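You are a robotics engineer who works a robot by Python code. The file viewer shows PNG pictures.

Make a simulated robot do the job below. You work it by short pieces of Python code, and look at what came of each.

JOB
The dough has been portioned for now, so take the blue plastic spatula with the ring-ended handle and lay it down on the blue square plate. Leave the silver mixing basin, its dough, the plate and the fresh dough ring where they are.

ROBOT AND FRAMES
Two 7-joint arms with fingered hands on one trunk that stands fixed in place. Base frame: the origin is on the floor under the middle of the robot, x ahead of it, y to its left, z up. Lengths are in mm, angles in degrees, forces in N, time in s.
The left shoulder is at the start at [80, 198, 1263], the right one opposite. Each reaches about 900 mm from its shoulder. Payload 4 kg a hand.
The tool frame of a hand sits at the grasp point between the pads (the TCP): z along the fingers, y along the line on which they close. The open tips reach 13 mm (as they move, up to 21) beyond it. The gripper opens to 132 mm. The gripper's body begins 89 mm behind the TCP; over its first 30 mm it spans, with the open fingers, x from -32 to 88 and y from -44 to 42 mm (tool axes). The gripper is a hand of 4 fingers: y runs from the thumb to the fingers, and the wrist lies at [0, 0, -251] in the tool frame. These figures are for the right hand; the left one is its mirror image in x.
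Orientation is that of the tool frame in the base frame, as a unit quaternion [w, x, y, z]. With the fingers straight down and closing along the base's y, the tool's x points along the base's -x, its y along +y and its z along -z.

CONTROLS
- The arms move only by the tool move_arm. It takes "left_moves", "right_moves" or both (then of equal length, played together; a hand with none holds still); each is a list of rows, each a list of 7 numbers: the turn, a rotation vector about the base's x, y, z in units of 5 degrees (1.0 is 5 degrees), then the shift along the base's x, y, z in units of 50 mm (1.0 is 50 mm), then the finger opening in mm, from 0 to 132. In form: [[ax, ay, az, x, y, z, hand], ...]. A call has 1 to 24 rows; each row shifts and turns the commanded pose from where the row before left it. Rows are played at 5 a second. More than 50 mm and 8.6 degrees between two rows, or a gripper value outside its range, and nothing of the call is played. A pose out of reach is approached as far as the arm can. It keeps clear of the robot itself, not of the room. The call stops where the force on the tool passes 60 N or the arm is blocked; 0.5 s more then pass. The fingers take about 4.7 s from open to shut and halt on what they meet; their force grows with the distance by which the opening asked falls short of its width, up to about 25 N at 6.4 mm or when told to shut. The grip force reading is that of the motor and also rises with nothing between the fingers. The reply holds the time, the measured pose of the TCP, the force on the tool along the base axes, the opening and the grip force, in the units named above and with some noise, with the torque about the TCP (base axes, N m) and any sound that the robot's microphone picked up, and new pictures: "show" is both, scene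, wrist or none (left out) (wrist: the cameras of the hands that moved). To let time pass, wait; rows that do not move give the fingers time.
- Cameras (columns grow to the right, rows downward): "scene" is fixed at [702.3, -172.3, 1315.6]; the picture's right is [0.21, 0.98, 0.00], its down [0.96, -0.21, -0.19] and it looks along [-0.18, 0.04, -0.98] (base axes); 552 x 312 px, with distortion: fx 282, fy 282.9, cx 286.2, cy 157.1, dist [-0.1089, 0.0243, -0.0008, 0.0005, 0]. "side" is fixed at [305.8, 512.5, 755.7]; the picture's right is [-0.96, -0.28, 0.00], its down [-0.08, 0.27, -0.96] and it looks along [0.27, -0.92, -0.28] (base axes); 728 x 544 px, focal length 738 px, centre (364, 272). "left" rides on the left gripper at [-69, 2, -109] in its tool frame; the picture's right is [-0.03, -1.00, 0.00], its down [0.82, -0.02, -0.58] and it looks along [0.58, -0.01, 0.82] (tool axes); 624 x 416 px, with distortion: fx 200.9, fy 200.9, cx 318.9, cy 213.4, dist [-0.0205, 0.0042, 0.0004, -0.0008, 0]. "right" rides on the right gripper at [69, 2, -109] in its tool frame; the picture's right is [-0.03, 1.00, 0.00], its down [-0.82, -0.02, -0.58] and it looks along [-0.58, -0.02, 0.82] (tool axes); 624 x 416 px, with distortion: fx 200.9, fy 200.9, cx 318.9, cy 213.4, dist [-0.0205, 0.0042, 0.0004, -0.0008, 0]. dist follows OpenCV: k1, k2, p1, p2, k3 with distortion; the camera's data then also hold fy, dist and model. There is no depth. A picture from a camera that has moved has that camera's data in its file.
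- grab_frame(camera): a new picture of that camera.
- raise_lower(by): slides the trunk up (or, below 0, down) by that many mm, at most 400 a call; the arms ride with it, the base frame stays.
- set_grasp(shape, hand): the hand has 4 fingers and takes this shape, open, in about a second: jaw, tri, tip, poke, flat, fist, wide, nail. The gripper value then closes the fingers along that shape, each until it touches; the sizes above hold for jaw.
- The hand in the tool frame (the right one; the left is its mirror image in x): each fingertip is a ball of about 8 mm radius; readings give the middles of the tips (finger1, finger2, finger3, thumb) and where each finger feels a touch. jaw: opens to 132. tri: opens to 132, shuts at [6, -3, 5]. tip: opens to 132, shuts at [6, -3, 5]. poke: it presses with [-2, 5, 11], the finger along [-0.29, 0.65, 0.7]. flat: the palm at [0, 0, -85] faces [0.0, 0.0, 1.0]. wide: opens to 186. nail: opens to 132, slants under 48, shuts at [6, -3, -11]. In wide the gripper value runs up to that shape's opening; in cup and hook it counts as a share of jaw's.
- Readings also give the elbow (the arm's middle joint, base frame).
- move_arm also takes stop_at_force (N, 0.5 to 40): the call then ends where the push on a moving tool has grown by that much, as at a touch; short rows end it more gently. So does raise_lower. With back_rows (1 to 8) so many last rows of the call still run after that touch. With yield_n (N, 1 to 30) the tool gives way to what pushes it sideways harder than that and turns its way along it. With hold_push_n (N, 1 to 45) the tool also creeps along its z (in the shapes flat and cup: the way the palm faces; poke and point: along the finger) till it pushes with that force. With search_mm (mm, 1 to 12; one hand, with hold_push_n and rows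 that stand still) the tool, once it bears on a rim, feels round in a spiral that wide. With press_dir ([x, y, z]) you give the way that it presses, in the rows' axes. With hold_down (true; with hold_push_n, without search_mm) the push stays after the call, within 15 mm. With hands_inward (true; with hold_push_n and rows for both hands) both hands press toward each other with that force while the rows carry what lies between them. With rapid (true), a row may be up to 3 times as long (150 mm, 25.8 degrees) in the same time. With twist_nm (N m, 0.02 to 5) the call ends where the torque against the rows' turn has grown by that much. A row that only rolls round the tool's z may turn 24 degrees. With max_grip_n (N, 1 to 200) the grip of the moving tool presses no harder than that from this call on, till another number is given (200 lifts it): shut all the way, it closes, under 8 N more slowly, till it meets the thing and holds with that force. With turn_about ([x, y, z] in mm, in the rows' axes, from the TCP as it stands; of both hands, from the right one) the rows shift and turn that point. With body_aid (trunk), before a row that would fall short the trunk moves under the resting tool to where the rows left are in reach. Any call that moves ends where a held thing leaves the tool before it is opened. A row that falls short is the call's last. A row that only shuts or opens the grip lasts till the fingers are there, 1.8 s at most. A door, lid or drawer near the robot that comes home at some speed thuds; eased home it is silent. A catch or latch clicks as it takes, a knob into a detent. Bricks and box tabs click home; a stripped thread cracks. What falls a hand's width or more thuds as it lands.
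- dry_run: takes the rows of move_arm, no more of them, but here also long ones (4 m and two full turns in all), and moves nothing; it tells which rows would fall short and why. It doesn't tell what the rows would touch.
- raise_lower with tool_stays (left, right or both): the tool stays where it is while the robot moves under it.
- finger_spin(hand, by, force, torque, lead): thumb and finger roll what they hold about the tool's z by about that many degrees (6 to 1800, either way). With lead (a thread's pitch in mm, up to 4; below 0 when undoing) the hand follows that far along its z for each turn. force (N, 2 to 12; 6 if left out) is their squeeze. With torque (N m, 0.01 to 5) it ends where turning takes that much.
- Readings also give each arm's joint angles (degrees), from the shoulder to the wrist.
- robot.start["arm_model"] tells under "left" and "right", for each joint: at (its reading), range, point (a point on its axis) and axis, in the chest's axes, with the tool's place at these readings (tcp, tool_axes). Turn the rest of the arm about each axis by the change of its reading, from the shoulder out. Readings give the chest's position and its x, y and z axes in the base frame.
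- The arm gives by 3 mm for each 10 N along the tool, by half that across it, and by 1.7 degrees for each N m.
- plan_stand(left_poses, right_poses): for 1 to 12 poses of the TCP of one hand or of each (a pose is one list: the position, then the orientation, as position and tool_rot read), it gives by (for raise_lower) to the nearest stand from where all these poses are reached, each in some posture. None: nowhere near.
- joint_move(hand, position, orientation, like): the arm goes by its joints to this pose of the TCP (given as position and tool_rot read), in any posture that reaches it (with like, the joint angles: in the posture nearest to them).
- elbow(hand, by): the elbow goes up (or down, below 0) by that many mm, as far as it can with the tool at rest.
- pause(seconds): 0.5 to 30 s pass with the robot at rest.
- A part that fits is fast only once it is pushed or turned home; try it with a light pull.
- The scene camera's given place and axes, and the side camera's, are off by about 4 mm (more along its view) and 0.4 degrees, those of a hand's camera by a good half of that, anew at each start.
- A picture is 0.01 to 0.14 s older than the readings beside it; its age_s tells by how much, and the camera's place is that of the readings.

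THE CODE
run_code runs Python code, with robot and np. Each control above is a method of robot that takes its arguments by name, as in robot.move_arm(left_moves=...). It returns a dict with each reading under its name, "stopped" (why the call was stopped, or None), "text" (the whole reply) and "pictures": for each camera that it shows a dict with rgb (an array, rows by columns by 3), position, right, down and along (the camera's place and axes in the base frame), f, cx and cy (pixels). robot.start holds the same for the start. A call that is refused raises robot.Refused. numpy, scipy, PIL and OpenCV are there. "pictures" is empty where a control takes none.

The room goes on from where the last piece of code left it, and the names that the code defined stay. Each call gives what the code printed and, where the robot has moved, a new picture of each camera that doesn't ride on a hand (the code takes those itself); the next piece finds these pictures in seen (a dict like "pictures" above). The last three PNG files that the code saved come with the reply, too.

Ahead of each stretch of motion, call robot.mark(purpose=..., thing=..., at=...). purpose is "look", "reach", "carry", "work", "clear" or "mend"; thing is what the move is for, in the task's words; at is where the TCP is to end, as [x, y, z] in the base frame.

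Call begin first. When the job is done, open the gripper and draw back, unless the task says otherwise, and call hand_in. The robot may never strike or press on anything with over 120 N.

Request:
begin()

```text
The code runs in /workdir/runs/start0.
t: 0.0
left_position: [388.8, 3.0, 732.2]
left_tool_rot: [-0.001, 0.0, 1.0, 0.0]
left_wrist_force: [-0.2, -0.3, -0.2]
left_moment: [-0.02, 0.02, 0.02]
left_opening: 131.6
left_finger_force: 0.1
left_shape: jaw
left_fingertips: [[-18.2, 74.0, 4.1], [18.1, 73.8, 4.7], [18.0, -73.9, 4.3], [-18.0, -74.6, 4.7]]
left_joint angles: [-32.3, 1.0, 6.5, 98.6, 129.8, 134.8, -107.9]
left_elbow: [131.7, 165.4, 929.4]
right_position: [305.9, -239.6, 683.6]
right_tool_rot: [0.0, -0.001, 1.0, 0.0]
right_wrist_force: [-0.2, 0.6, 0.7]
right_moment: [-0.04, -0.02, 0.01]
right_opening: 131.9
right_finger_force: 0.1
right_shape: jaw
right_fingertips: [[18.0, 73.3, 4.6], [-18.0, 73.8, 5.1], [-17.1, -74.0, 5.2], [18.0, -74.4, 5.5]]
right_joint angles: [10.5, -38.5, 35.3, 94.9, 36.5, -112.0, -64.0]
right_elbow: [5.3, -184.5, 959.9]
trunk travel left (down, up): [-673.0, 167.0]
chest position: [0.1, -0.6, 1263.0]
chest axes: [[1.0, 0.0, -0.001], [0.0, 1.0, 0.0005], [0.001, -0.0005, 1.0]]
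at 0 s; pictures: scene, side
```

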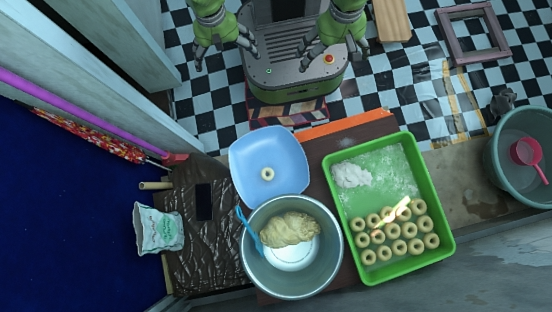

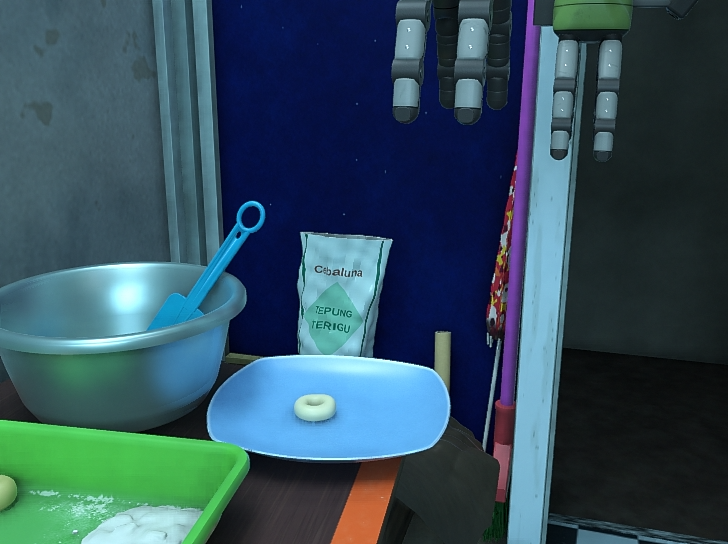

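```python
from PIL import Image
import cv2
print(robot.start.keys())
P={}
for c in ['scene','side','left','right']:
    r=robot.grab_frame(camera=c)
    P[c]=r['pictures'][c]
    print(c,{k:v for k,v in P[c].items() if k!='rgb'})
def crop(p,box,s,name):
    im=Image.fromarray(p['rgb']).crop(box); im=im.resize((im.width*s,im.height*s),Image.BICUBIC); im.save(name)
crop(P['scene'],(200,110,370,310),6,'a.png')
crop(P['side'],(100,180,470,480),3,'b.png')
Image.fromarray(np.vstack([P['left']['rgb'],P['right']['rgb']])).save('c.png')
print(robot.start['arm_model'])
```

```text
dict_keys(['stopped', 'text', 't', 'left_position', 'left_tool_rot', 'left_wrist_force', 'left_moment', 'left_opening', 'left_finger_force', 'left_shape', 'left_fingertips', 'left_joint angles', 'left_elbow', 'right_position', 'right_tool_rot', 'right_wrist_force', 'right_moment', 'right_opening', 'right_finger_force', 'right_shape', 'right_fingertips', 'right_joint angles', 'right_elbow', 'trunk travel left (down, up)', 'chest position', 'chest axes', 'pictures', 'arm_model'])
scene {'position': array([ 702.3, -172.3, 1315.6]), 'right': array([0.2135, 0.9769, 0.    ]), 'down': array([ 0.9599, -0.2098, -0.1859]), 'along': array([-0.1816,  0.0397, -0.9826]), 'f': 282.0, 'cx': 286.2, 'cy': 157.1, 'fy': 282.9, 'dist': array([-0.1089,  0.0243, -0.0008,  0.0005,  0.    ]), 'model': 'radial', 'age_s': 0.061}
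side {'position': array([305.8, 512.5, 755.7]), 'right': array([-0.9591, -0.2829,  0.    ]), 'down': array([-0.0784,  0.2656, -0.9609]), 'along': array([ 0.2719, -0.9216, -0.277 ]), 'f': 737.9, 'cx': 364.0, 'cy': 272.0, 'age_s': 0.096}
left {'position': array([457.6,   3.7, 842.1]), 'right': array([ 2.480e-02, -9.997e-01, -1.000e-04]), 'down': array([-0.8157, -0.0203,  0.578 ]), 'along': array([-0.5779, -0.0143, -0.816 ]), 'f': 200.9, 'cx': 318.9, 'cy': 213.4, 'fy': 200.9, 'dist': array([-0.0205,  0.0042,  0.0004, -0.0008,  0.    ]), 'model': 'radial', 'age_s': 0.068}
right {'position': array([ 236.3, -239.1,  792.9]), 'right': array([ 2.460e-02,  9.997e-01, -4.000e-04]), 'down': array([ 0.8167, -0.0199,  0.5766]), 'along': array([ 0.5764, -0.0145, -0.817 ]), 'f': 200.9, 'cx': 318.9, 'cy': 213.4, 'fy': 200.9, 'dist': array([-0.0205,  0.0042,  0.0004, -0.0008,  0.    ]), 'model': 'radial', 'age_s': 0.07}
{'left': {'at': [-32.29, 1.03, 6.51, 98.61, 129.77, 134.8, -107.94], 'range': [[-107.0, 107.0], [-66.0, 124.0], [-26.0, 95.0], [2.0, 147.0], [-164.0, 164.0], [-164.0, 164.0], [-172.0, 172.0]], 'point': [[78.7, 198.2, 100.2], [78.8, 198.2, 0.1], [81.5, 196.5, -167.8], [130.4, 165.5, -329.5], [218.2, 110.1, -336.8], [386.6, 3.7, -278.9], [386.7, 3.6, -348.9]], 'axis': [[-0.001, 0.0005, 1.0], [-0.5342, -0.8454, -0.0001], [-0.5342, -0.8454, -0.0001], [-0.5342, -0.8454, -0.0001], [-0.8117, 0.513, -0.2792], [-0.2673, 0.824, 0.4995], [-0.0011, 0.0005, 1.0]], 'slides': [False, False, False, False, False, False, False], 'tcp': [386.9, 3.5, -530.2], 'tool_axes': [[-1.0, 0.0, -0.0011], [0.0, 1.0, -0.0004], [0.0011, -0.0005, -1.0]]}, 'right': {'at': [10.47, -38.46, 35.32, 94.93, 36.51, -111.99, -63.98], 'range': [[-107.0, 107.0], [-66.0, 124.0], [-26.0, 95.0], [2.0, 147.0], [-164.0,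 164.0], [-164.0, 164.0], [-172.0, 172.0]], 'point': [[78.7, -196.8, 100.4], [78.8, -196.9, 0.3], [-23.8, -178.0, -131.3], [2.6, -182.9, -300.9], [99.7, -200.9, -333.8], [303.7, -238.6, -327.1], [303.8, -238.7, -397.1]], 'axis': [[0.001, -0.0005, -1.0], [-0.1818, -0.9833, 0.0003], [-0.1818, -0.9833, 0.0003], [-0.1818, -0.9833, 0.0003], [0.9828, -0.1817, 0.0322], [0.3814, -0.7785, -0.4985], [0.0014, -0.0014, -1.0]], 'slides': [False, False, False, False, False, False, False], 'tcp': [304.0, -238.9, -578.5], 'tool_axes': [[-1.0, -0.001, -0.0014], [-0.001, 1.0, -0.0014], [0.0014, -0.0014, -1.0]]}}
at 0 s; pictures: a.png, b.png, c.png
```

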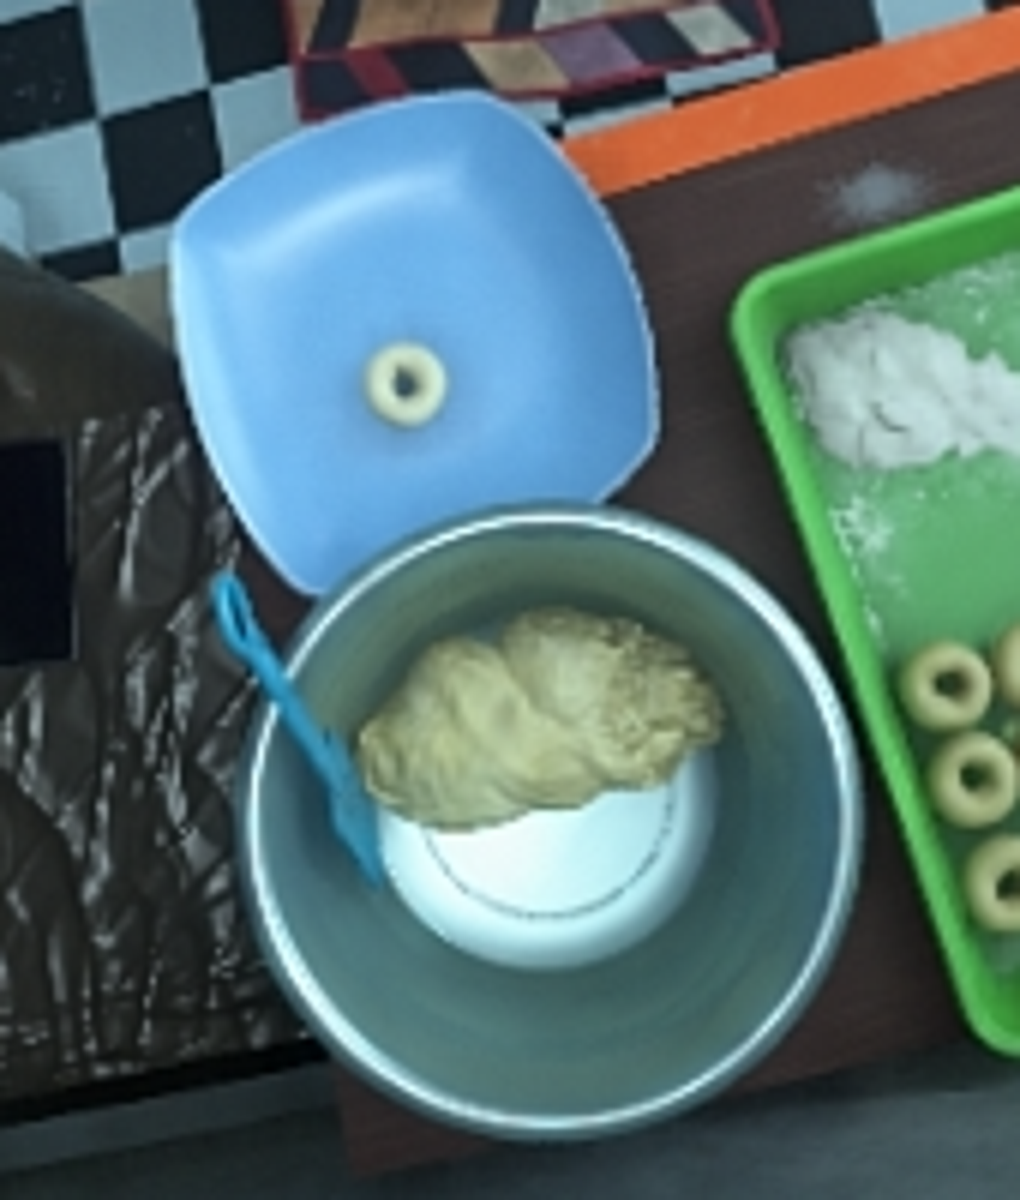

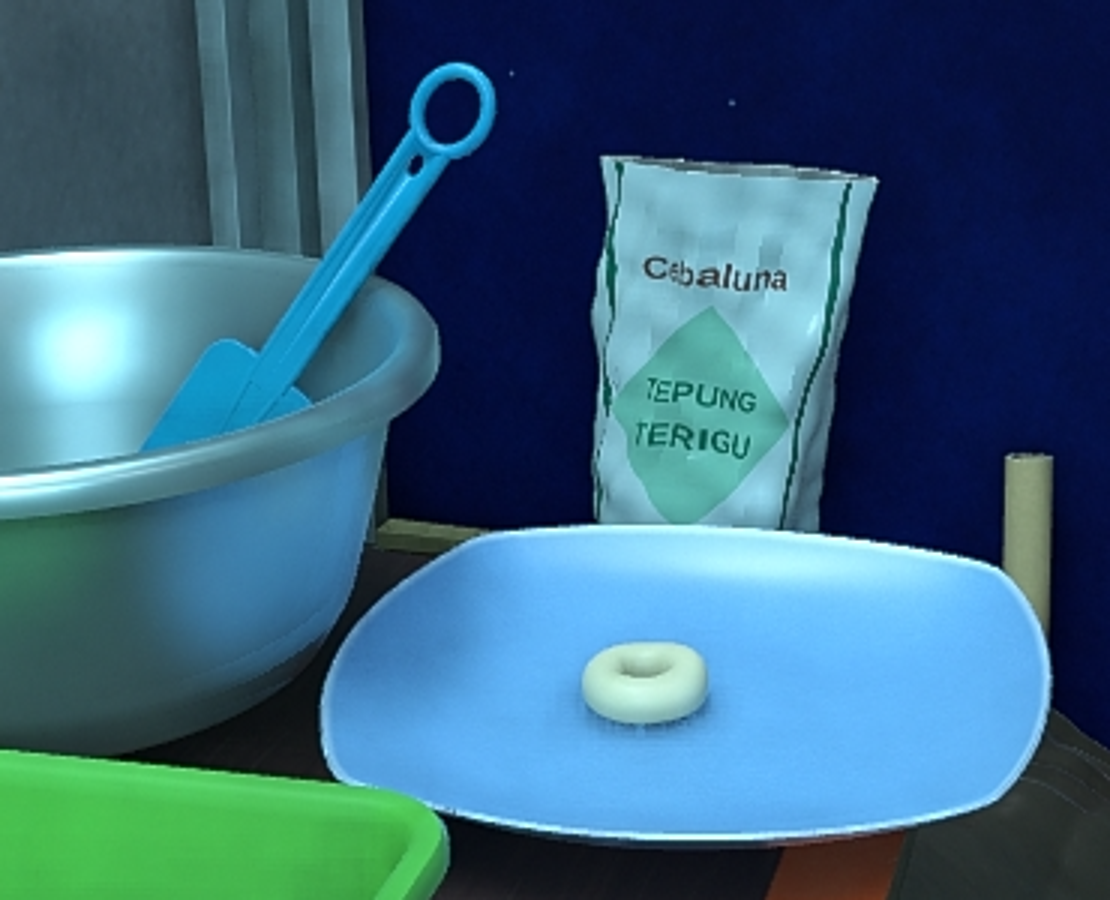

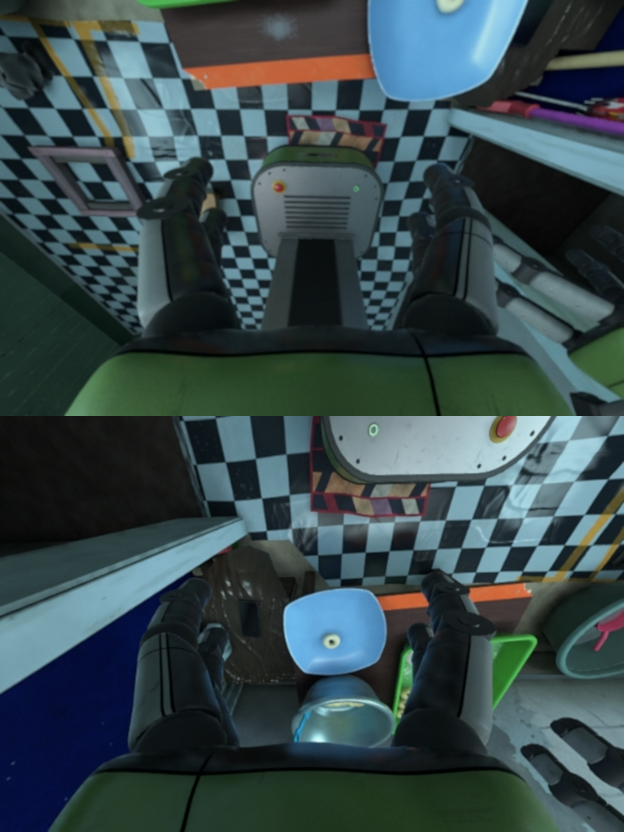

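```python
def avg(c,n=8):
    ps=[robot.grab_frame(camera=c)['pictures'][c] for _ in range(n)]
    p=dict(ps[-1]); p['rgb']=np.clip(np.mean([q['rgb'].astype(float) for q in ps],0)+.5,0,255).astype(np.uint8)
    for k in ['position','right','down','along']: p[k]=np.mean([q[k] for q in ps],0)
    return p
def KD(p):
    return np.array([[p['f'],0,p['cx']],[0,p.get('fy',p['f']),p['cy']],[0,0,1.]]), np.array(p.get('dist',np.zeros(5)),float)
def Rc(p): return np.array([p['right'],p['down'],p['along']],float)
def ray(p,uv):
    K,D=KD(p)
    n=cv2.undistortPointsIter(np.array([[uv]],float),K,D,None,None,(3,100,1e-9))[0,0]
    d=Rc(p).T@np.array([n[0],n[1],1]); return np.array(p['position'],float), d/np.linalg.norm(d)
def proj(p,X):
    K,D=KD(p); X=np.atleast_2d(np.array(X,float))
    Y=(X-p['position'])@Rc(p).T
    return cv2.projectPoints(Y,np.zeros(3),np.zeros(3),K,D)[0][:,0]
def tri(*obs):
    A=np.zeros((3,3));b=np.zeros(3);rs=[ray(p,uv) for p,uv in obs]
    for o,d in rs:
        M=np.eye(3)-np.outer(d,d);A+=M;b+=M@o
    X=np.linalg.solve(A,b)
    return X,[round(float(np.linalg.norm(np.cross(X-o,d))),1) for o,d in rs]
def onz(p,uv,z):
    o,d=ray(p,uv); return o+d*(z-o[2])/d[2]
np.set_printoptions(precision=1,suppress=True)
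for c in P: P[c]=avg(c)
sc=lambda u,v:(200+u/6-.5,110+v/6-.5)
sd=lambda u,v:(100+u/3-.5,180+v/3-.5)
print('ring',tri((P['scene'],sc(236,610)),(P['side'],sd(453,110))))
print('dough ring',tri((P['scene'],sc(405,382)),(P['side'],sd(645,668)),(P['right'],(331,225))))
from PIL import ImageDraw
def crop(p,box,s,name,pts=None,lines=None,grid=None):
    im=Image.fromarray(p['rgb']).crop(box); im=im.resize((im.width*s,im.height*s),Image.BICUBIC)
    d=ImageDraw.Draw(im)
    f=lambda q:((q[0]+.5-box[0])*s,(q[1]+.5-box[1])*s)
    if grid:
        for u in range((box[0]//grid+1)*grid,box[2],grid):
            x=f((u,0))[0]; d.line([(x,0),(x,8)],fill='yellow'); d.text((x+2,8),str(u),fill='yellow')
        for v in range((box[1]//grid+1)*grid,box[3],grid):
            y=f((0,v))[1]; d.line([(0,y),(8,y)],fill='yellow'); d.text((10,y-4),str(v),fill='yellow')
    if pts is not None:
        for q in proj(p,pts):
            x,y=f(q); d.ellipse([x-2,y-2,x+2,y+2],fill='red')
    if lines is not None:
        for L in lines: d.line([f(q) for q in proj(p,L)],fill='red')
    im.save(name)
crop(P['scene'],(225,195,285,270),14,'a.png',grid=10)
crop(P['side'],(135,190,280,345),7,'b.png',grid=10)
crop(P['right'],(270,160,410,340),6,'c.png',grid=10)
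```

```text
ring (array([ 682. , -291.4,  573.7]), [4.1, 4.1])
dough ring (array([ 572.1, -211.5,  377. ]), [4.4, 6.3, 5.0])
at 0 s; pictures: a.png, b.png, c.png
```

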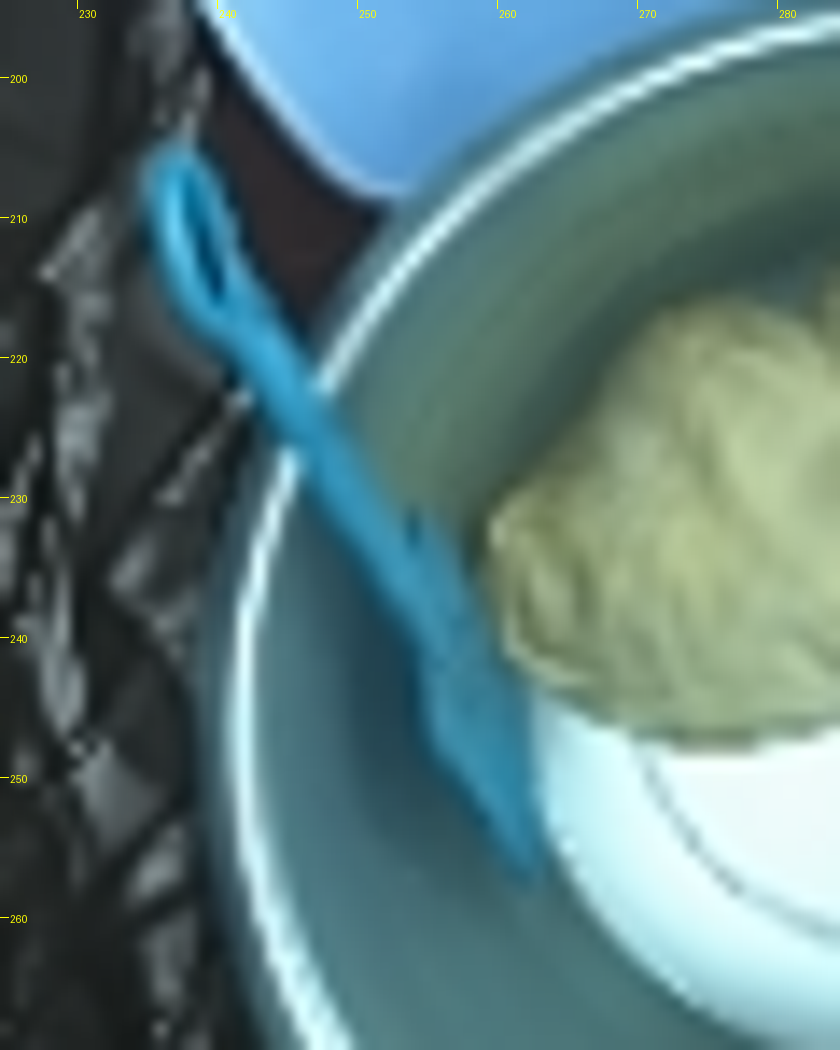

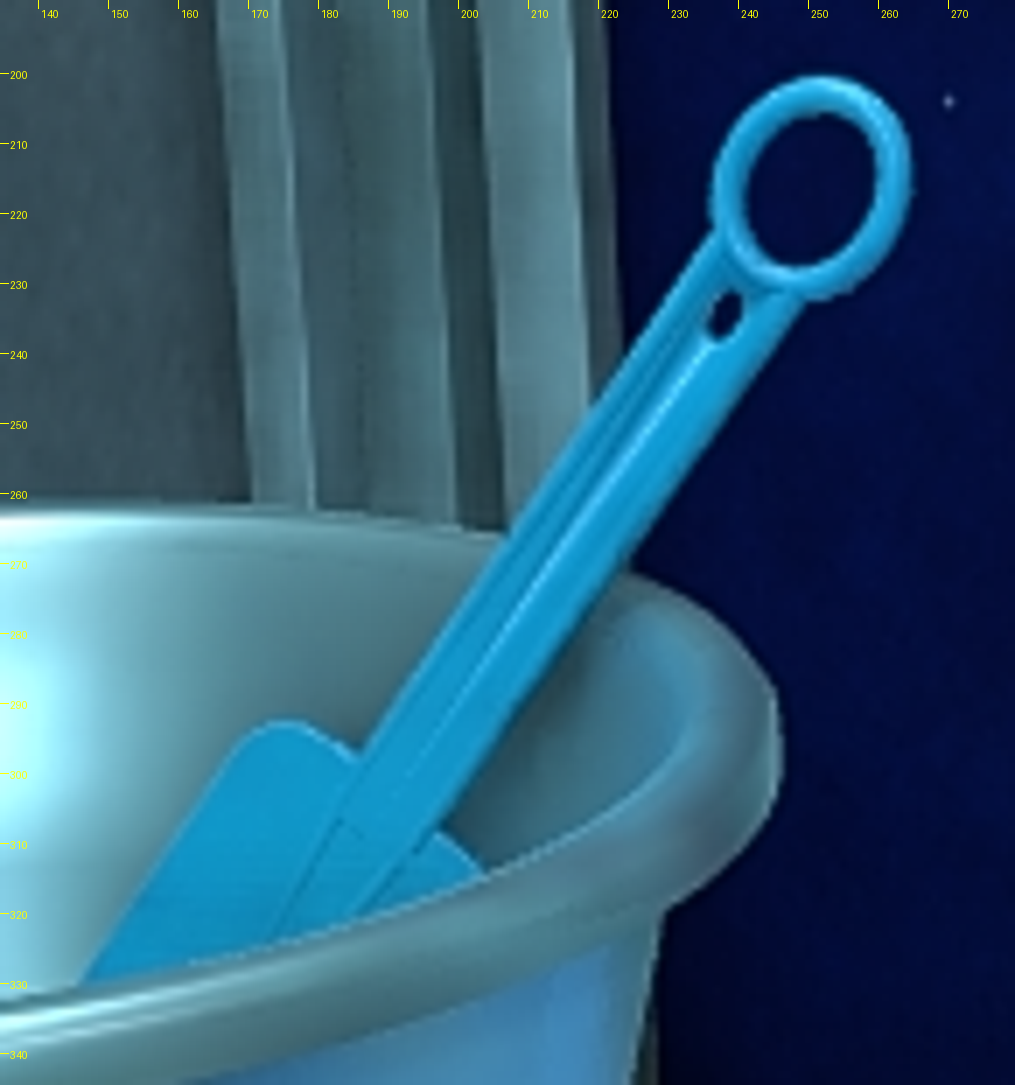

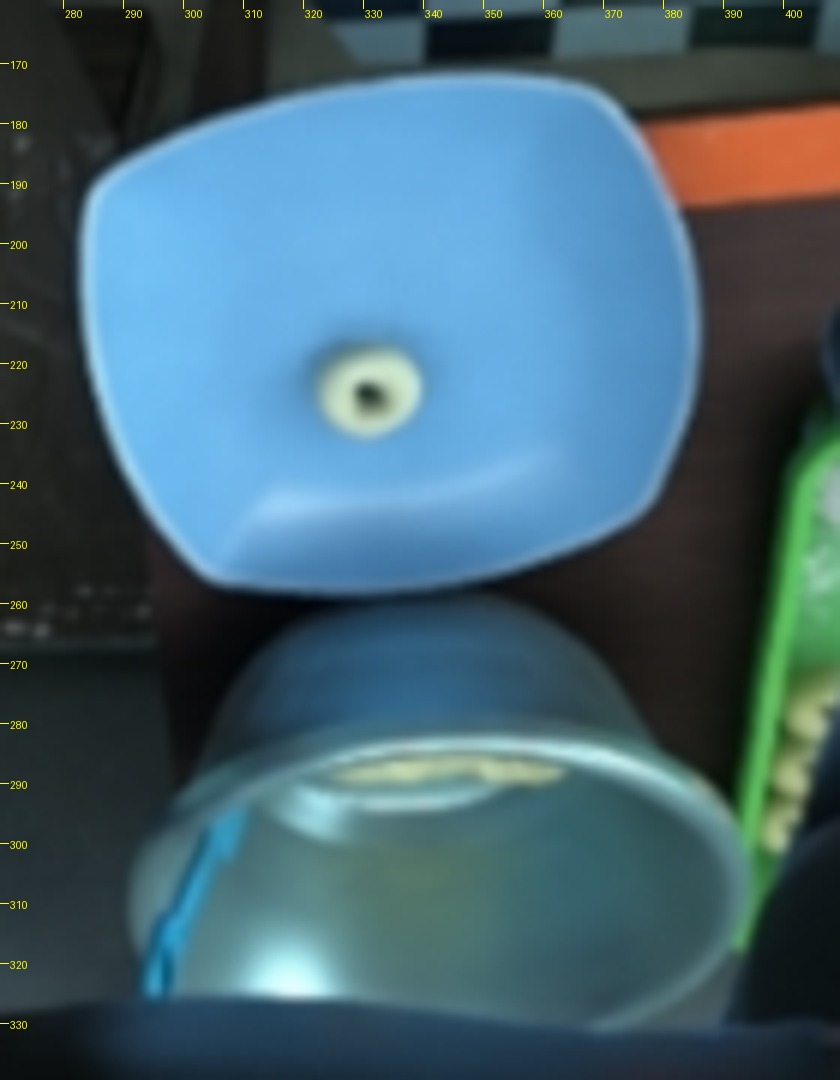

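```python
crop(P['side'],(195,340,465,480),5,'a.png',grid=10)
crop(P['scene'],(220,115,330,220),9,'b.png',grid=10)
crop(P['left'],(340,0,560,130),5,'c.png',grid=10)
print(tri((P['scene'],(238.6,211.6)),(P['side'],(250.4,216.3)),(P['right'],(296,321.5))))
for z in (360,380,400):
    print(z,[onz(P['scene'],sc(*q),z) for q in [(480,95),(180,235),(305,592),(655,440),(570,145),(1020,8),(350,1170)]])
```

```text
(array([ 683.3, -296.4,  571.4]), [4.4, 5.3, 4.1])
360 [array([ 409.6, -132.5,  360. ]), array([ 454.4, -320.4,  360. ]), array([ 669.8, -288.3,  360. ]), array([628.6, -78.1, 360. ]), array([450.5, -87.5, 360. ]), array([424.6, 195.5, 360. ]), array([ 978.4, -326.6,  360. ])]
380 [array([ 415.7, -133.3,  380. ]), array([ 459.6, -317.3,  380. ]), array([ 670.4, -285.9,  380. ]), array([630.1, -80.1, 380. ]), array([455.8, -89.2, 380. ]), array([430.5, 187.8, 380. ]), array([ 972.6, -323.4,  380. ])]
400 [array([ 421.8, -134.2,  400. ]), array([ 464.8, -314.2,  400. ]), array([ 671.1, -283.5,  400. ]), array([631.7, -82. , 400. ]), array([461., -91., 400.]), array([436.3, 180.1, 400. ]), array([ 966.9, -320.2,  400. ])]
at 0 s; pictures: a.png, b.png, c.png
```

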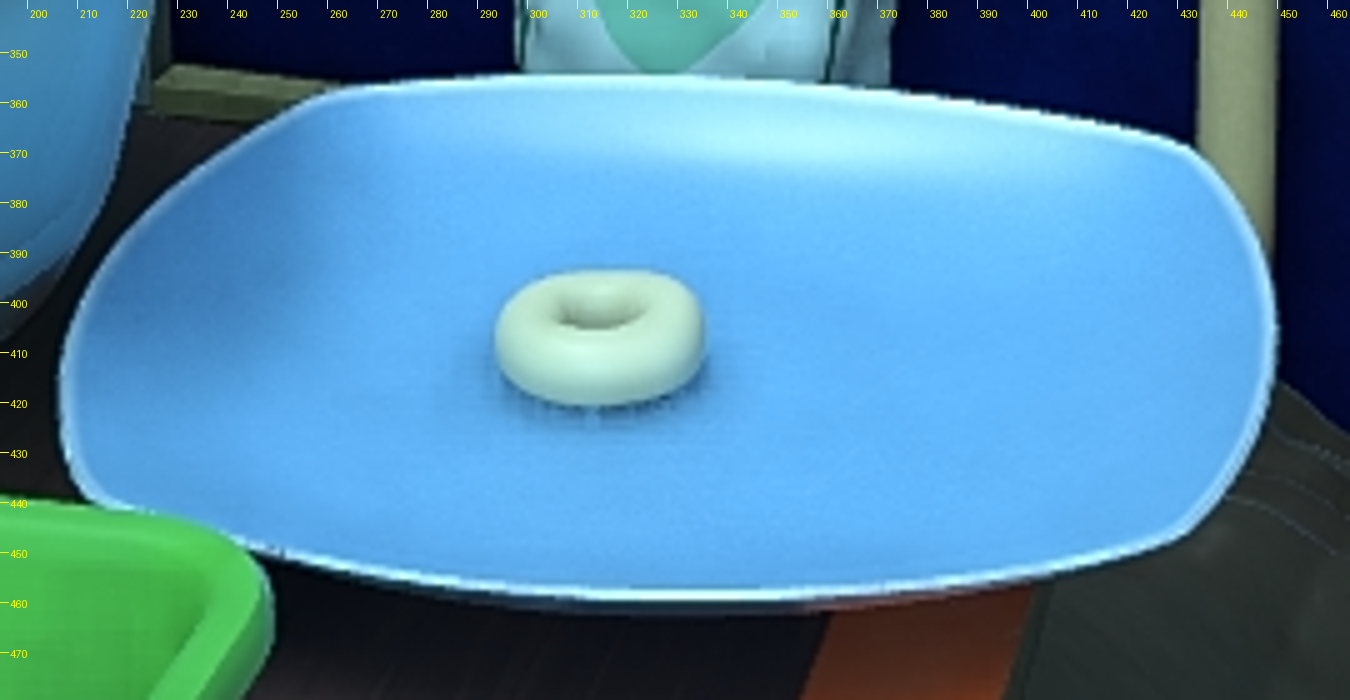

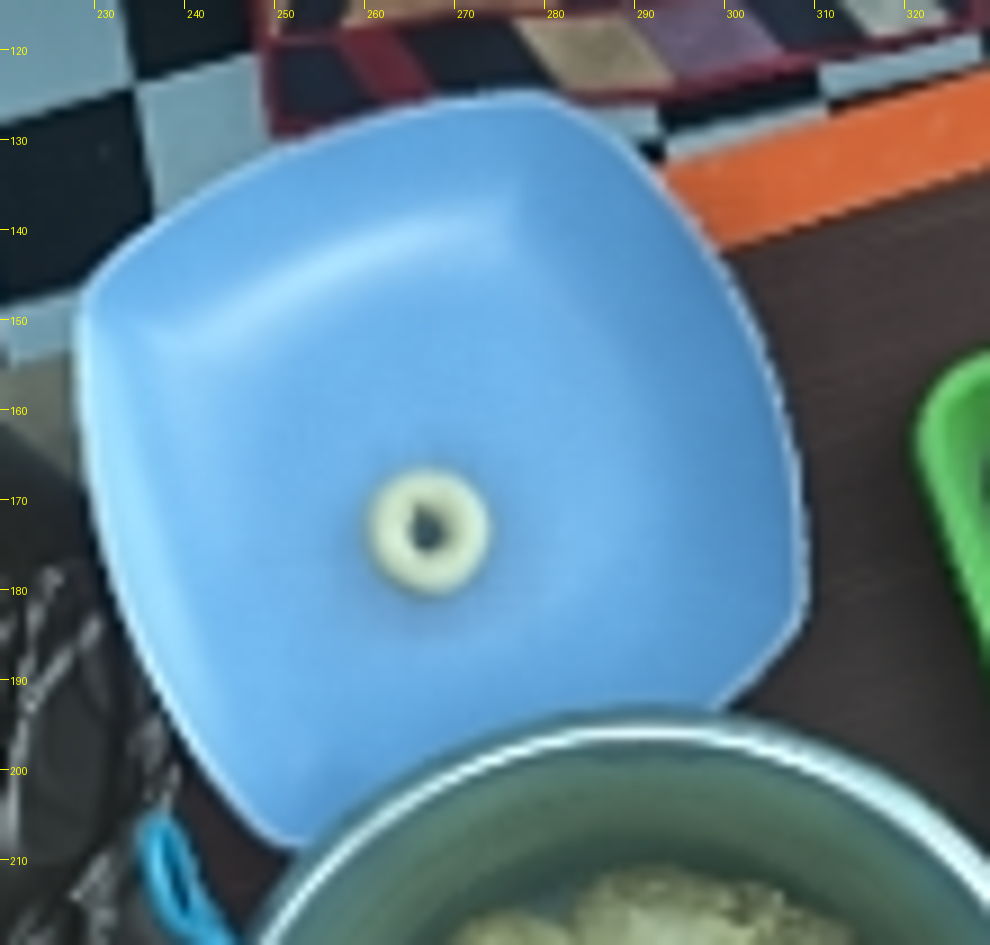

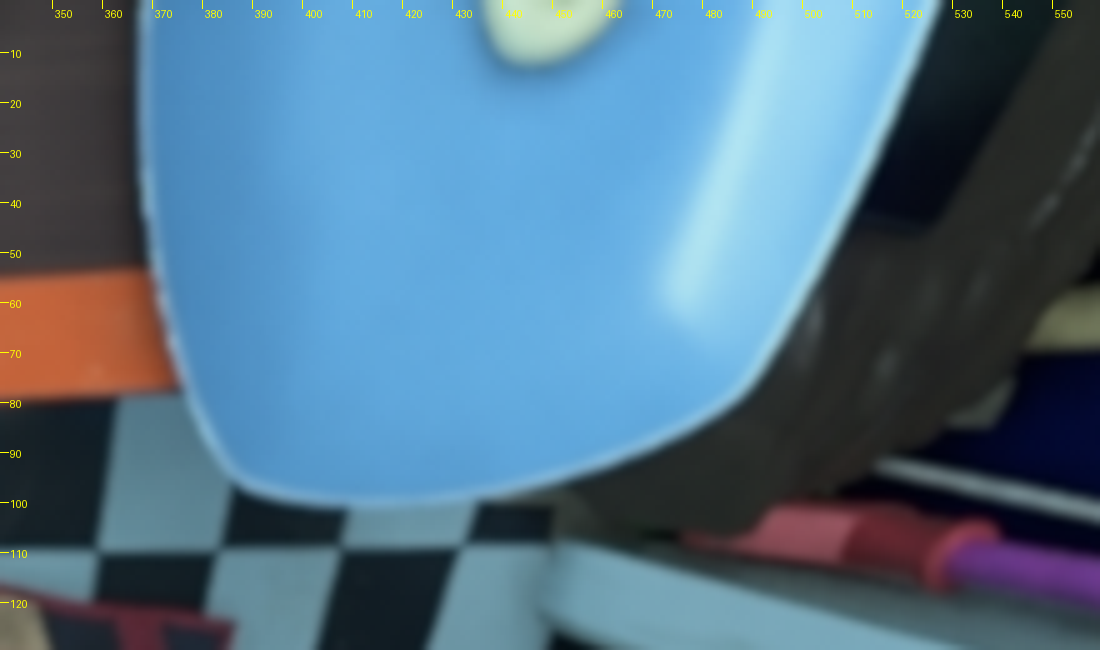

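```python
from scipy.spatial.transform import Rotation as Ro
def q2R(q): return Ro.from_quat([q[1],q[2],q[3],q[0]]).as_matrix()
def R2q(R):
    q=Ro.from_matrix(R).as_quat(); return [q[3],q[0],q[1],q[2]]
S=robot.start
tips={h:np.array(S[h+'_position'])+np.array(S[h+'_fingertips'])@q2R(S[h+'_tool_rot']).T for h in ['left','right']}
T=np.vstack([tips['left'],tips['right']])
print(T); print(proj(P['side'],T)); print(proj(P['scene'],T))
crop(P['side'],(380,60,630,175),5,'a.png',pts=T,grid=10)
crop(P['scene'],(180,10,380,90),7,'b.png',pts=T,grid=10)
crop(P['right'],(100,100,540,340),3,'c.png',pts=tips['right'],grid=20)
```

```text
[[ 407.    77.   728.1]
 [ 370.7   76.8  727.5]
 [ 370.8  -70.9  727.9]
 [ 406.8  -71.6  727.5]
 [ 287.8 -166.3  679. ]
 [ 323.8 -165.8  678.5]
 [ 323.1 -313.6  678.4]
 [ 288.  -314.   678.1]]
[[408.2 108. ]
 [469.5 110. ]
 [498.6  97.2]
 [452.   97.1]
 [604.6 151.1]
 [561.9 150.4]
 [567.4 134.7]
 [601.8 135.9]]
[[364.   59.1]
 [359.6  45.6]
 [298.5  56.9]
 [301.7  70.9]
 [253.6  45.7]
 [256.4  58.2]
 [198.5  70.3]
 [196.5  58.1]]
at 0 s; pictures: a.png, b.png, c.png
```

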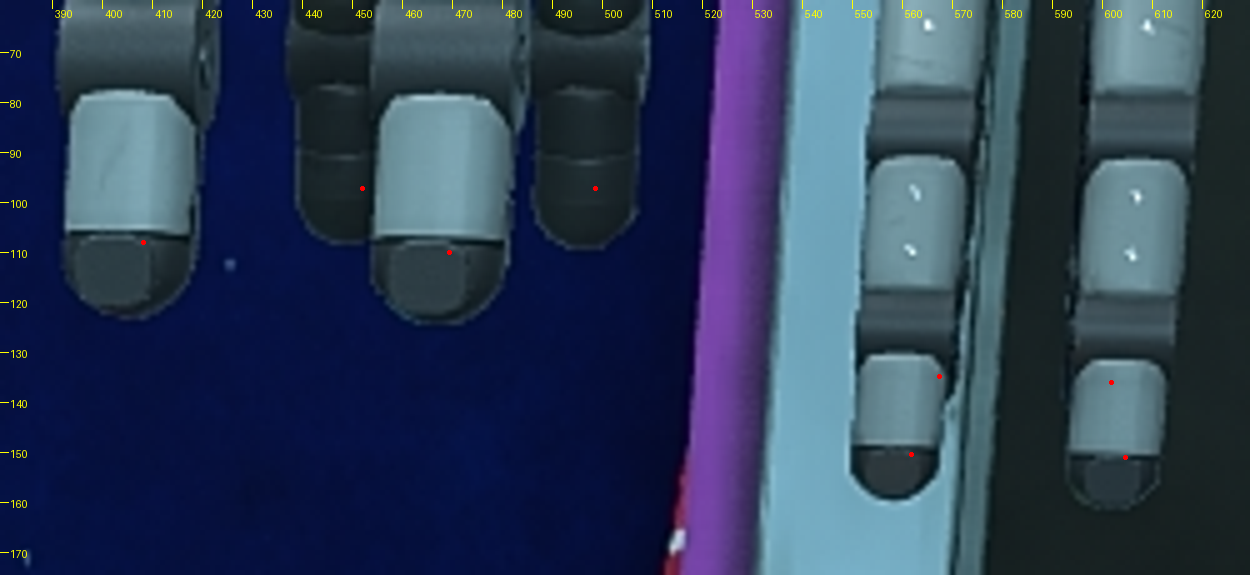

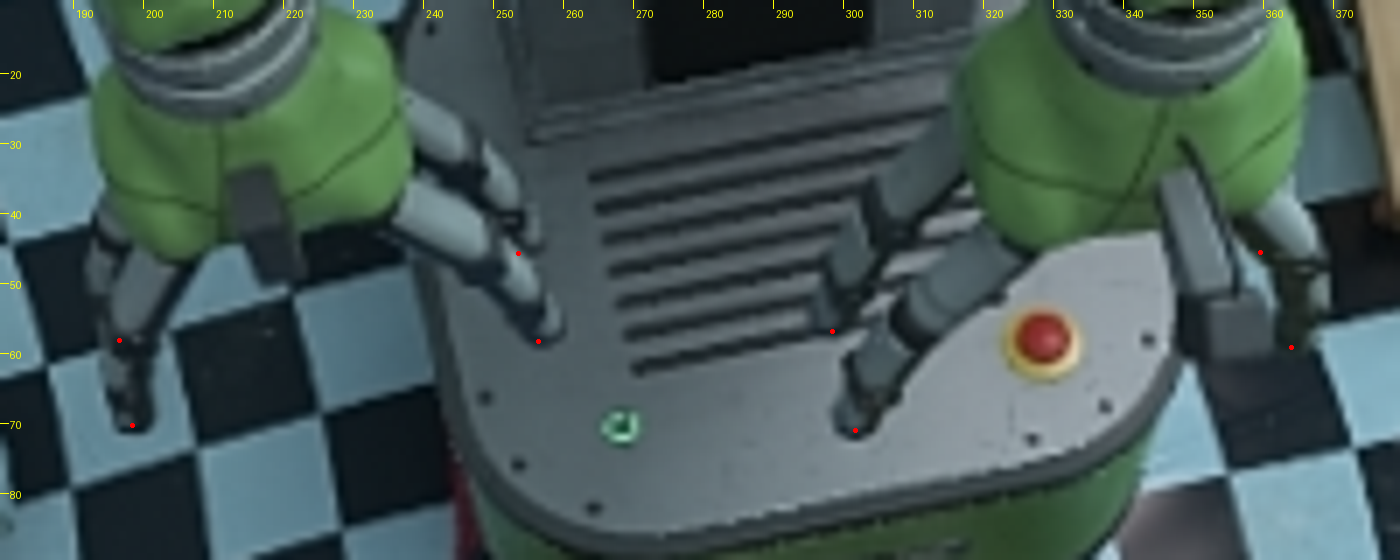

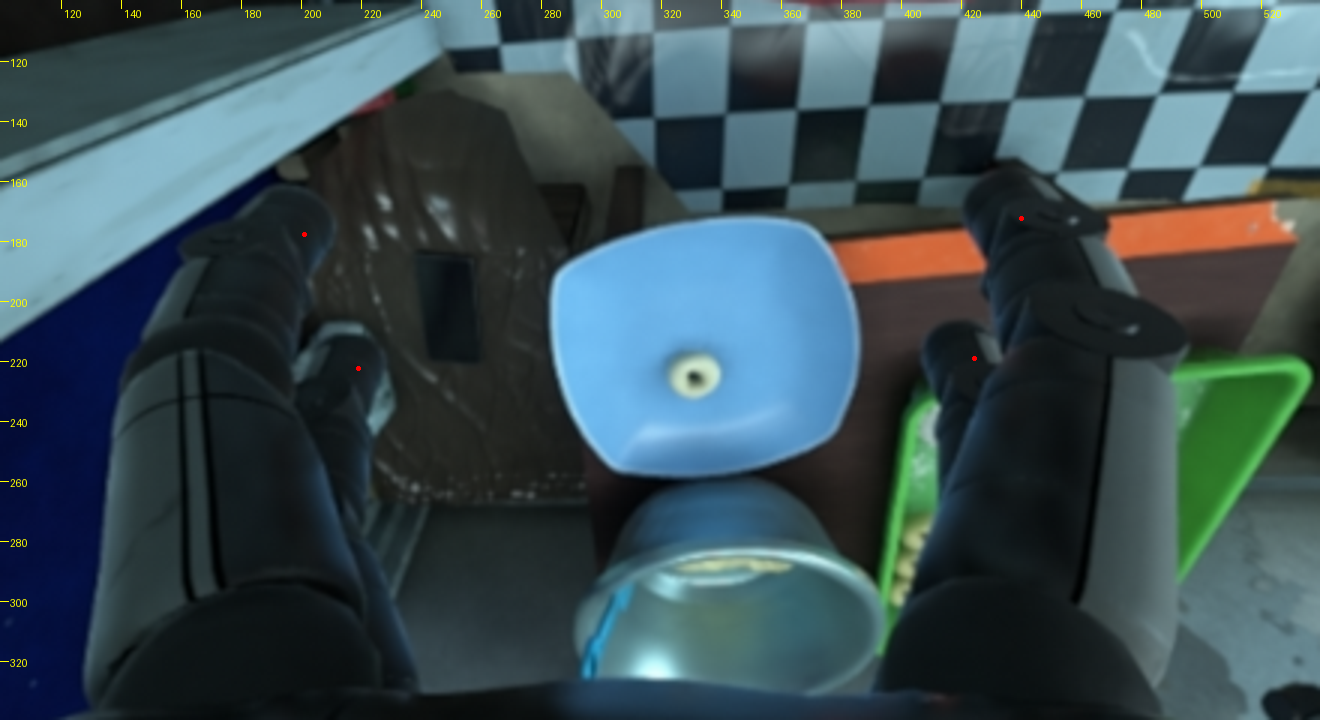

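```python
from scipy.optimize import least_squares
def cor(p,v):
    q=dict(p); R=Ro.from_rotvec(np.radians(v[:3])).as_matrix()  # in camera axes
    M=Rc(p); U,_,Vt=np.linalg.svd(M); M=U@Vt
    q['position']=np.array(p['position'])+M.T@v[3:6]
    q['right'],q['down'],q['along']=R@M
    return q
def px(box,s,L): return np.array([(box[0]+u/s-.5,box[1]+v/s-.5) for u,v in L])
plate_obs={
'side':px((195,340),5,[(330,90),(450,77),(600,73),(800,82),(1000,105),(1180,140),(1240,205),(1277,330),(1250,445),(1185,535),(1050,576),(850,597),(700,601),(500,593),(300,560),(100,505),(60,400),(80,300),(150,200),(250,130)]),
'scene':px((220,115),9,[(530,89),(400,104),(280,146),(160,215),(85,285),(73,380),(88,510),(125,630),(190,740),(270,842),(760,672),(806,610),(806,500),(775,360),(720,245),(660,170),(600,118)]),
'right':px((270,160),6,[(95,185),(200,128),(330,88),(480,72),(595,88),(660,165),(692,260),(699,350),(682,440),(645,515),(550,560),(440,588),(330,595),(215,585),(140,495),(95,385),(80,270)]),
'left':px((340,0),5,[(139,20),(139,150),(152,280),(185,400),(240,487),(350,507),(480,500),(620,465),(740,405),(815,280),(880,150),(930,25)])}
pts_obs={'sring':{'scene':(238.6,211.6),'side':(250.4,216.3),'right':(296,321.5)},
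'dring':{'scene':(267.2,173.5),'side':(314.6,407.0),'right':(331.2,224.5)}}
tip_obs={'side':[(0,(405.3,109.7)),(1,(467.2,111)),(2,(496.7,98.8)),(3,(449,97.8)),(4,(602.2,152)),(5,(558.5,150.5))],
'scene':[(3,(301.6,68.7)),(6,(198,68.2)),(5,(256.6,56))],
'right':[(7,(196.5,175)),(4,(435.5,168)),(5,(420.5,218.5))]}
cams=['scene','side','right','left']
th=np.linspace(0,2*np.pi,721)
def plate_rim(v):
    r=v[4]+v[5]*np.cos(4*th)+v[6]*np.cos(8*th)+v[7]*np.cos(12*th)
    a=th+np.radians(v[3])
    return np.c_[v[0]+r*np.cos(a),v[1]+r*np.sin(a),v[2]+v[8]*np.cos(4*th)]
def dcurve(C,Q):
    A=C[:-1];B=C[1:]-A
    t=np.clip(((Q[:,None]-A)*B).sum(-1)/(B*B).sum(-1),0,1)
    D=Q[:,None]-(A+t[...,None]*B); n=np.linalg.norm(D,axis=-1); i=n.argmin(1); k=np.arange(len(Q))
    return n[k,i]*np.sign(B[i,0]*D[k,i,1]-B[i,1]*D[k,i,0])
def res(x):
    out=[];C={}
    for i,c in enumerate(cams):
        v=x[6*i:6*i+6]; C[c]=cor(P[c],v); s=1 if i<2 else .6
        out+=list(v/(s*np.array([.4,.4,.4,4,4,6])))
    rim=plate_rim(x[24:33])
    for c in cams: out+=list(dcurve(proj(C[c],rim),plate_obs[c])/.7)
    for j,k in enumerate(pts_obs):
        for c,uv in pts_obs[k].items(): out+=list((proj(C[c],x[33+3*j:36+3*j])[0]-uv)/.6)
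    for c in tip_obs:
        for i,uv in tip_obs[c]: out+=list((proj(C[c],T[i])[0]-uv)/(1 if c!='right' else 2))
    return np.array(out)
x0=np.r_[np.zeros(24),548,-203,395,10,130,-8,2,0,0,683,-296,571,572,-211,377]
r=least_squares(res,x0); x=r.x
np.set_printoptions(precision=2,suppress=True)
print(x[:24].reshape(4,6)); print(x[24:33]); print(x[33:]); print(r.cost,len(r.fun)); print(r.fun[24:])
CV={c:x[6*i:6*i+6] for i,c in enumerate(cams)}; C={c:cor(P[c],CV[c]) for c in cams}
plate=x[24:33]; rim=plate_rim(plate); sring=x[33:36]; dring=x[36:39]
# table: orange strip lines at several heights
for z in (345,350,355,360,365):
    print(z,'scene',onz(C['scene'],(299.5,142.5),z),onz(C['scene'],(329.5,134),z),'side',onz(C['side'],(360.5,462),z),onz(C['side'],(331,543),z),'right',onz(C['right'],(383,194),z),'left',onz(C['left'],(369,53.2),z))
```

```text
[[ 0.08  0.23 -0.2   0.92  2.66  2.25]
 [ 0.02 -0.44  0.45 -0.49 -1.12  5.62]
 [-0.04 -0.07 -0.03  2.31  2.11 -0.74]
 [-0.01 -0.22 -0.1  -3.68  4.95 -8.7 ]]
[ 548.2  -204.24  391.89    9.87  136.83   -7.32    1.93   -1.2    -0.4 ]
[ 682.13 -297.38  571.58  570.95 -212.22  374.29]
82.32123008872918 126
[ 0.38  0.6   0.67  0.95  0.01 -1.57 -1.73 -0.92 -0.54  1.81  0.55 -0.05
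 -0.15 -0.15 -0.4  -0.62 -1.85  0.39 -0.63 -1.23 -1.82 -2.17  0.09  1.75
  1.56  2.2   1.38 -1.78 -0.87 -1.54 -0.26  0.01  0.32  1.14  1.97  2.69
  1.03  0.35  0.83  1.15  2.01  0.74 -2.27 -2.29 -1.36 -0.77 -0.38  0.86
  1.54  1.12  1.31 -1.65 -3.32 -3.02  0.11  0.01 -1.26 -2.45 -0.6  -0.48
 -0.07  1.76  1.6  -1.92 -1.9  -0.81 -0.04  0.35 -0.13 -0.67  0.22 -1.19
 -0.08 -0.66 -0.22  0.05 -0.27  0.07  0.   -1.81  0.1  -0.46 -0.47 -0.84
  0.19 -0.35 -0.09  1.25  0.62  1.62  0.6   0.28  0.75  0.75  0.16  0.57
  0.64 -0.22 -0.13  0.64 -0.05 -1.17]
345 scene [485.44 -79.92 345.  ] [478.37  31.24 345.  ] side [ 501.   -160.94  345.  ] [487.43 -22.71 345.  ] right [497.54 -77.84 345.  ] left [493.58 -93.98 345.  ]
350 scene [486.58 -80.4  350.  ] [479.53  30.19 350.  ] side [ 498.65 -152.8   350.  ] [485.24 -16.25 350.  ] right [494.65 -79.6  350.  ] left [493.23 -92.98 350.  ]
355 scene [487.71 -80.87 355.  ] [480.7   29.14 355.  ] side [ 496.29 -144.66  355.  ] [483.05  -9.79 355.  ] right [491.76 -81.37 355.  ] left [492.89 -91.98 355.  ]
360 scene [488.84 -81.35 360.  ] [481.87  28.09 360.  ] side [ 493.94 -136.51  360.  ] [480.86  -3.34 360.  ] right [488.87 -83.14 360.  ] left [492.54 -90.98 360.  ]
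365 scene [489.97 -81.82 365.  ] [483.04  27.04 365.  ] side [ 491.59 -128.37  365.  ] [478.67   3.12 365.  ] right [485.98 -84.91 365.  ] left [492.2  -89.98 365.  ]
at 0 s; pictures: none, as the robot has not moved
```

```python
def plate_rim(v):
    r=v[4]+v[5]*np.cos(4*th)+v[6]*np.cos(8*th)+v[7]*np.cos(12*th)+v[9]*np.cos(2*th)+v[10]*np.sin(2*th)+v[11]*np.cos(3*th)+v[12]*np.sin(3*th)+v[13]*np.cos(6*th)+v[14]*np.sin(6*th)+v[15]*np.cos(5*th)+v[16]*np.sin(5*th)
    a=th+np.radians(v[3])
    return np.c_[v[0]+r*np.cos(a),v[1]+r*np.sin(a),v[2]+v[8]*np.cos(4*th)]
def res(x):
    out=[];C={}
    for i,c in enumerate(cams):
        v=x[6*i:6*i+6]; C[c]=cor(P[c],v); s=1 if i<2 else .6
        out+=list(v/(s*np.array([.4,.4,.4,4,4,6])))
    rim=plate_rim(x[30:])
    for c in cams: out+=list(dcurve(proj(C[c],rim),plate_obs[c])/.7)
    for j,k in enumerate(pts_obs):
        for c,uv in pts_obs[k].items(): out+=list((proj(C[c],x[24+3*j:27+3*j])[0]-uv)/.6)
    for c in tip_obs:
        for i,uv in tip_obs[c]: out+=list((proj(C[c],T[i])[0]-uv)/(1 if c!='right' else 2))
    return np.array(out)
x0=np.r_[np.zeros(24),683,-296,571,572,-211,377,548,-203,395,10,130,-8,2,0,0,np.zeros(8)]
r=least_squares(res,x0); x=r.x
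print(x[:24].reshape(4,6)); print(x[24:30]); print(x[30:]); print(r.cost,len(r.fun))
CV={c:x[6*i:6*i+6] for i,c in enumerate(cams)}; C={c:cor(P[c],CV[c]) for c in cams}
plate=x[30:]; rim=plate_rim(plate); sring=x[24:27]; dring=x[27:30]
# spatula
sb=lambda L:px((135,190),7,L); cb=lambda L:px((225,195),14,L); rb=lambda L:px((270,160),6,L)
ring_side=sb([(822,75),(880,97),(911,165),(900,240),(860,285),(820,299),(710,190),(725,135),(770,88)])
ring_scene=cb([(175,145),(145,190),(150,260),(180,325),(215,180),(240,245)])
e1_side=sb([(705,240),(600,392),(510,528),(370,735)]); e2_side=sb([(797,315),(700,457),(620,575),(450,815)])
e1_scene=cb([(235,385),(290,460),(350,550),(400,625)]); e2_scene=cb([(280,320),(340,410),(390,490)])
b1_side=sb([(225,760),(160,860),(85,975)]); b1_scene=cb([(435,750),(475,815),(510,870)])
b2_scene=cb([(445,530),(480,590),(500,640)])
sh_side=sb([(325,730),(355,750),(440,828)])
tip_scene=cb([(537,720),(538,780),(538,850)])
ax_right=rb([(160,950),(185,905),(205,865)])
def sp(v):
    R=Ro.from_rotvec(v[3:6]).as_matrix()@R0
    return (lambda L:v[:3]+np.array(L,float)@R[:,:2].T),R
a0=np.array([.62,.15,-.77]);a0/=np.linalg.norm(a0); n0=np.array([0.1,1,.3]);n0-=a0*(n0@a0);n0/=np.linalg.norm(n0); w0=np.cross(a0,n0)
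if w0[2]<0:w0=-w0
R0=np.c_[a0,w0,np.cross(a0,w0)]
def sres(v):
    f,R=sp(v); rr,hw,bw,ls,lt=v[6:11]; o=[]
    ring=f(np.c_[rr*np.cos(th),rr*np.sin(th)])
    o+=list(dcurve(proj(C['side'],ring),ring_side)/.4)
    o+=list((v[:3]-sring)/1.)
    L=lambda c,a,b,Q,s:list(dcurve(proj(C[c],f(np.linspace(a,b,10))),Q)/s)
    o+=L('side',(0,hw),(200,hw),e1_side,.4)+L('side',(0,-hw),(200,-hw),e2_side,.4)
    o+=L('scene',(0,hw),(200,hw),e1_scene,1)+L('scene',(0,-hw),(200,-hw),e2_scene,.87)
    o+=L('side',(100,bw),(280,bw),b1_side,.4)+L('scene',(100,bw),(280,bw),b1_scene,.6)+L('scene',(100,-bw),(280,-bw),b2_scene,.6)
    o+=L('side',(ls,-50),(ls,50),sh_side,.6)+L('scene',(lt,-50),(lt,50),tip_scene,.6)+L('right',(0,0),(200,0),ax_right,.6)
    return np.array(o)
r=least_squares(sres,np.r_[sring,0,0,0,19,10,28,140,225]); sv=r.x; f,Rs=sp(sv)
print(sv,r.cost); print(Rs.T); print(r.fun)
def outline(v):
    f,R=sp(v); rr,hw,bw,ls,lt=v[6:11]
    return [f(np.c_[rr*np.cos(th),rr*np.sin(th)]),f([(rr,hw),(ls,hw),(ls,bw),(lt,bw),(lt,-bw),(ls,-bw),(ls,-hw),(rr,-hw)])]
print(outline(sv)[1])
# basin rim, outer edge
bas={'scene':np.array([sc(*q) for q in [(560,500),(720,545),(830,680),(864,820),(820,985),(700,1105),(560,1140),(400,1097),(280,980),(236,820),(330,595),(430,525)]]),
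'right':rb([(130,900),(160,820),(300,745),(480,722),(640,750),(750,870),(690,985)]),
'side':np.array([sd(*q) for q in [(441,350),(300,445),(100,490),(0,498)]])}
circ=lambda v:np.c_[v[0]+v[3]*np.cos(th),v[1]+v[3]*np.sin(th),v[2]+0*th]
r=least_squares(lambda v:np.concatenate([dcurve(proj(C[c],circ(v)),bas[c]) for c in bas]),[820,-180,490,150]); basin=r.x; print('basin',basin,r.fun)
crop(C['scene'],(225,195,285,270),14,'a.png',lines=outline(sv)+[circ(basin)])
crop(C['side'],(0,180,470,480),3,'b.png',lines=outline(sv)+[circ(basin),rim])
crop(C['right'],(270,160,410,340),6,'c.png',lines=outline(sv)+[circ(basin),rim])
```

```text
[[ 0.22  0.11 -0.1   0.45  2.26  2.  ]
 [ 0.2  -0.3   0.18 -0.38 -2.37  0.57]
 [ 0.04 -0.13 -0.    2.41  1.55  0.37]
 [-0.03 -0.05  0.04 -0.45  0.46 -1.71]]
[ 684.35 -296.66  570.8   573.67 -211.21  371.89]
[ 551.55 -202.84  389.08    9.92  137.31   -7.41    1.96   -1.43   -0.18
    3.48   -0.71   -0.68   -1.07   -0.85   -0.05    0.55    0.14]
15.734012228119003 126
[ 684.33 -297.26  570.66   -0.15    0.04    0.09   19.28   10.84   30.5
  141.31  232.89] 12.518340091051751
[[ 0.57  0.09 -0.81]
 [ 0.82 -0.09  0.57]
 [-0.02 -0.99 -0.13]]
[-0.22 -2.11  0.43  1.36  0.5  -0.91 -1.33  0.84  1.34 -0.02 -0.6  -0.14
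 -0.11  0.39 -0.32 -0.52  0.09 -0.21 -0.64  0.64  0.88  0.44  0.28  0.15
 -0.65 -0.99 -1.05  0.72  0.12 -0.49 -0.55 -0.23 -0.06  0.23  0.33  1.36
 -0.63  0.55  0.08 -0.18 -0.06  0.23 -1.71  0.01  0.97]
[[ 704.27 -296.49  561.12]
 [ 774.32 -285.3   461.83]
 [ 790.41 -287.11  472.98]
 [ 842.98 -278.71  398.46]
 [ 793.05 -273.12  363.86]
 [ 740.48 -281.52  438.38]
 [ 756.57 -283.32  449.53]
 [ 686.53 -294.5   548.83]]
basin [ 804.75 -182.31  489.4   149.22] [-0.52  0.51 -0.41  0.12  0.37  0.83  0.28 -0.42 -0.26 -0.21 -0.93 -0.71
 -0.97  1.01  0.96  0.99  1.26 -0.54 -0.06  0.41  0.15 -0.3  -1.26]
at 0 s; pictures: a.png, b.png, c.png
```

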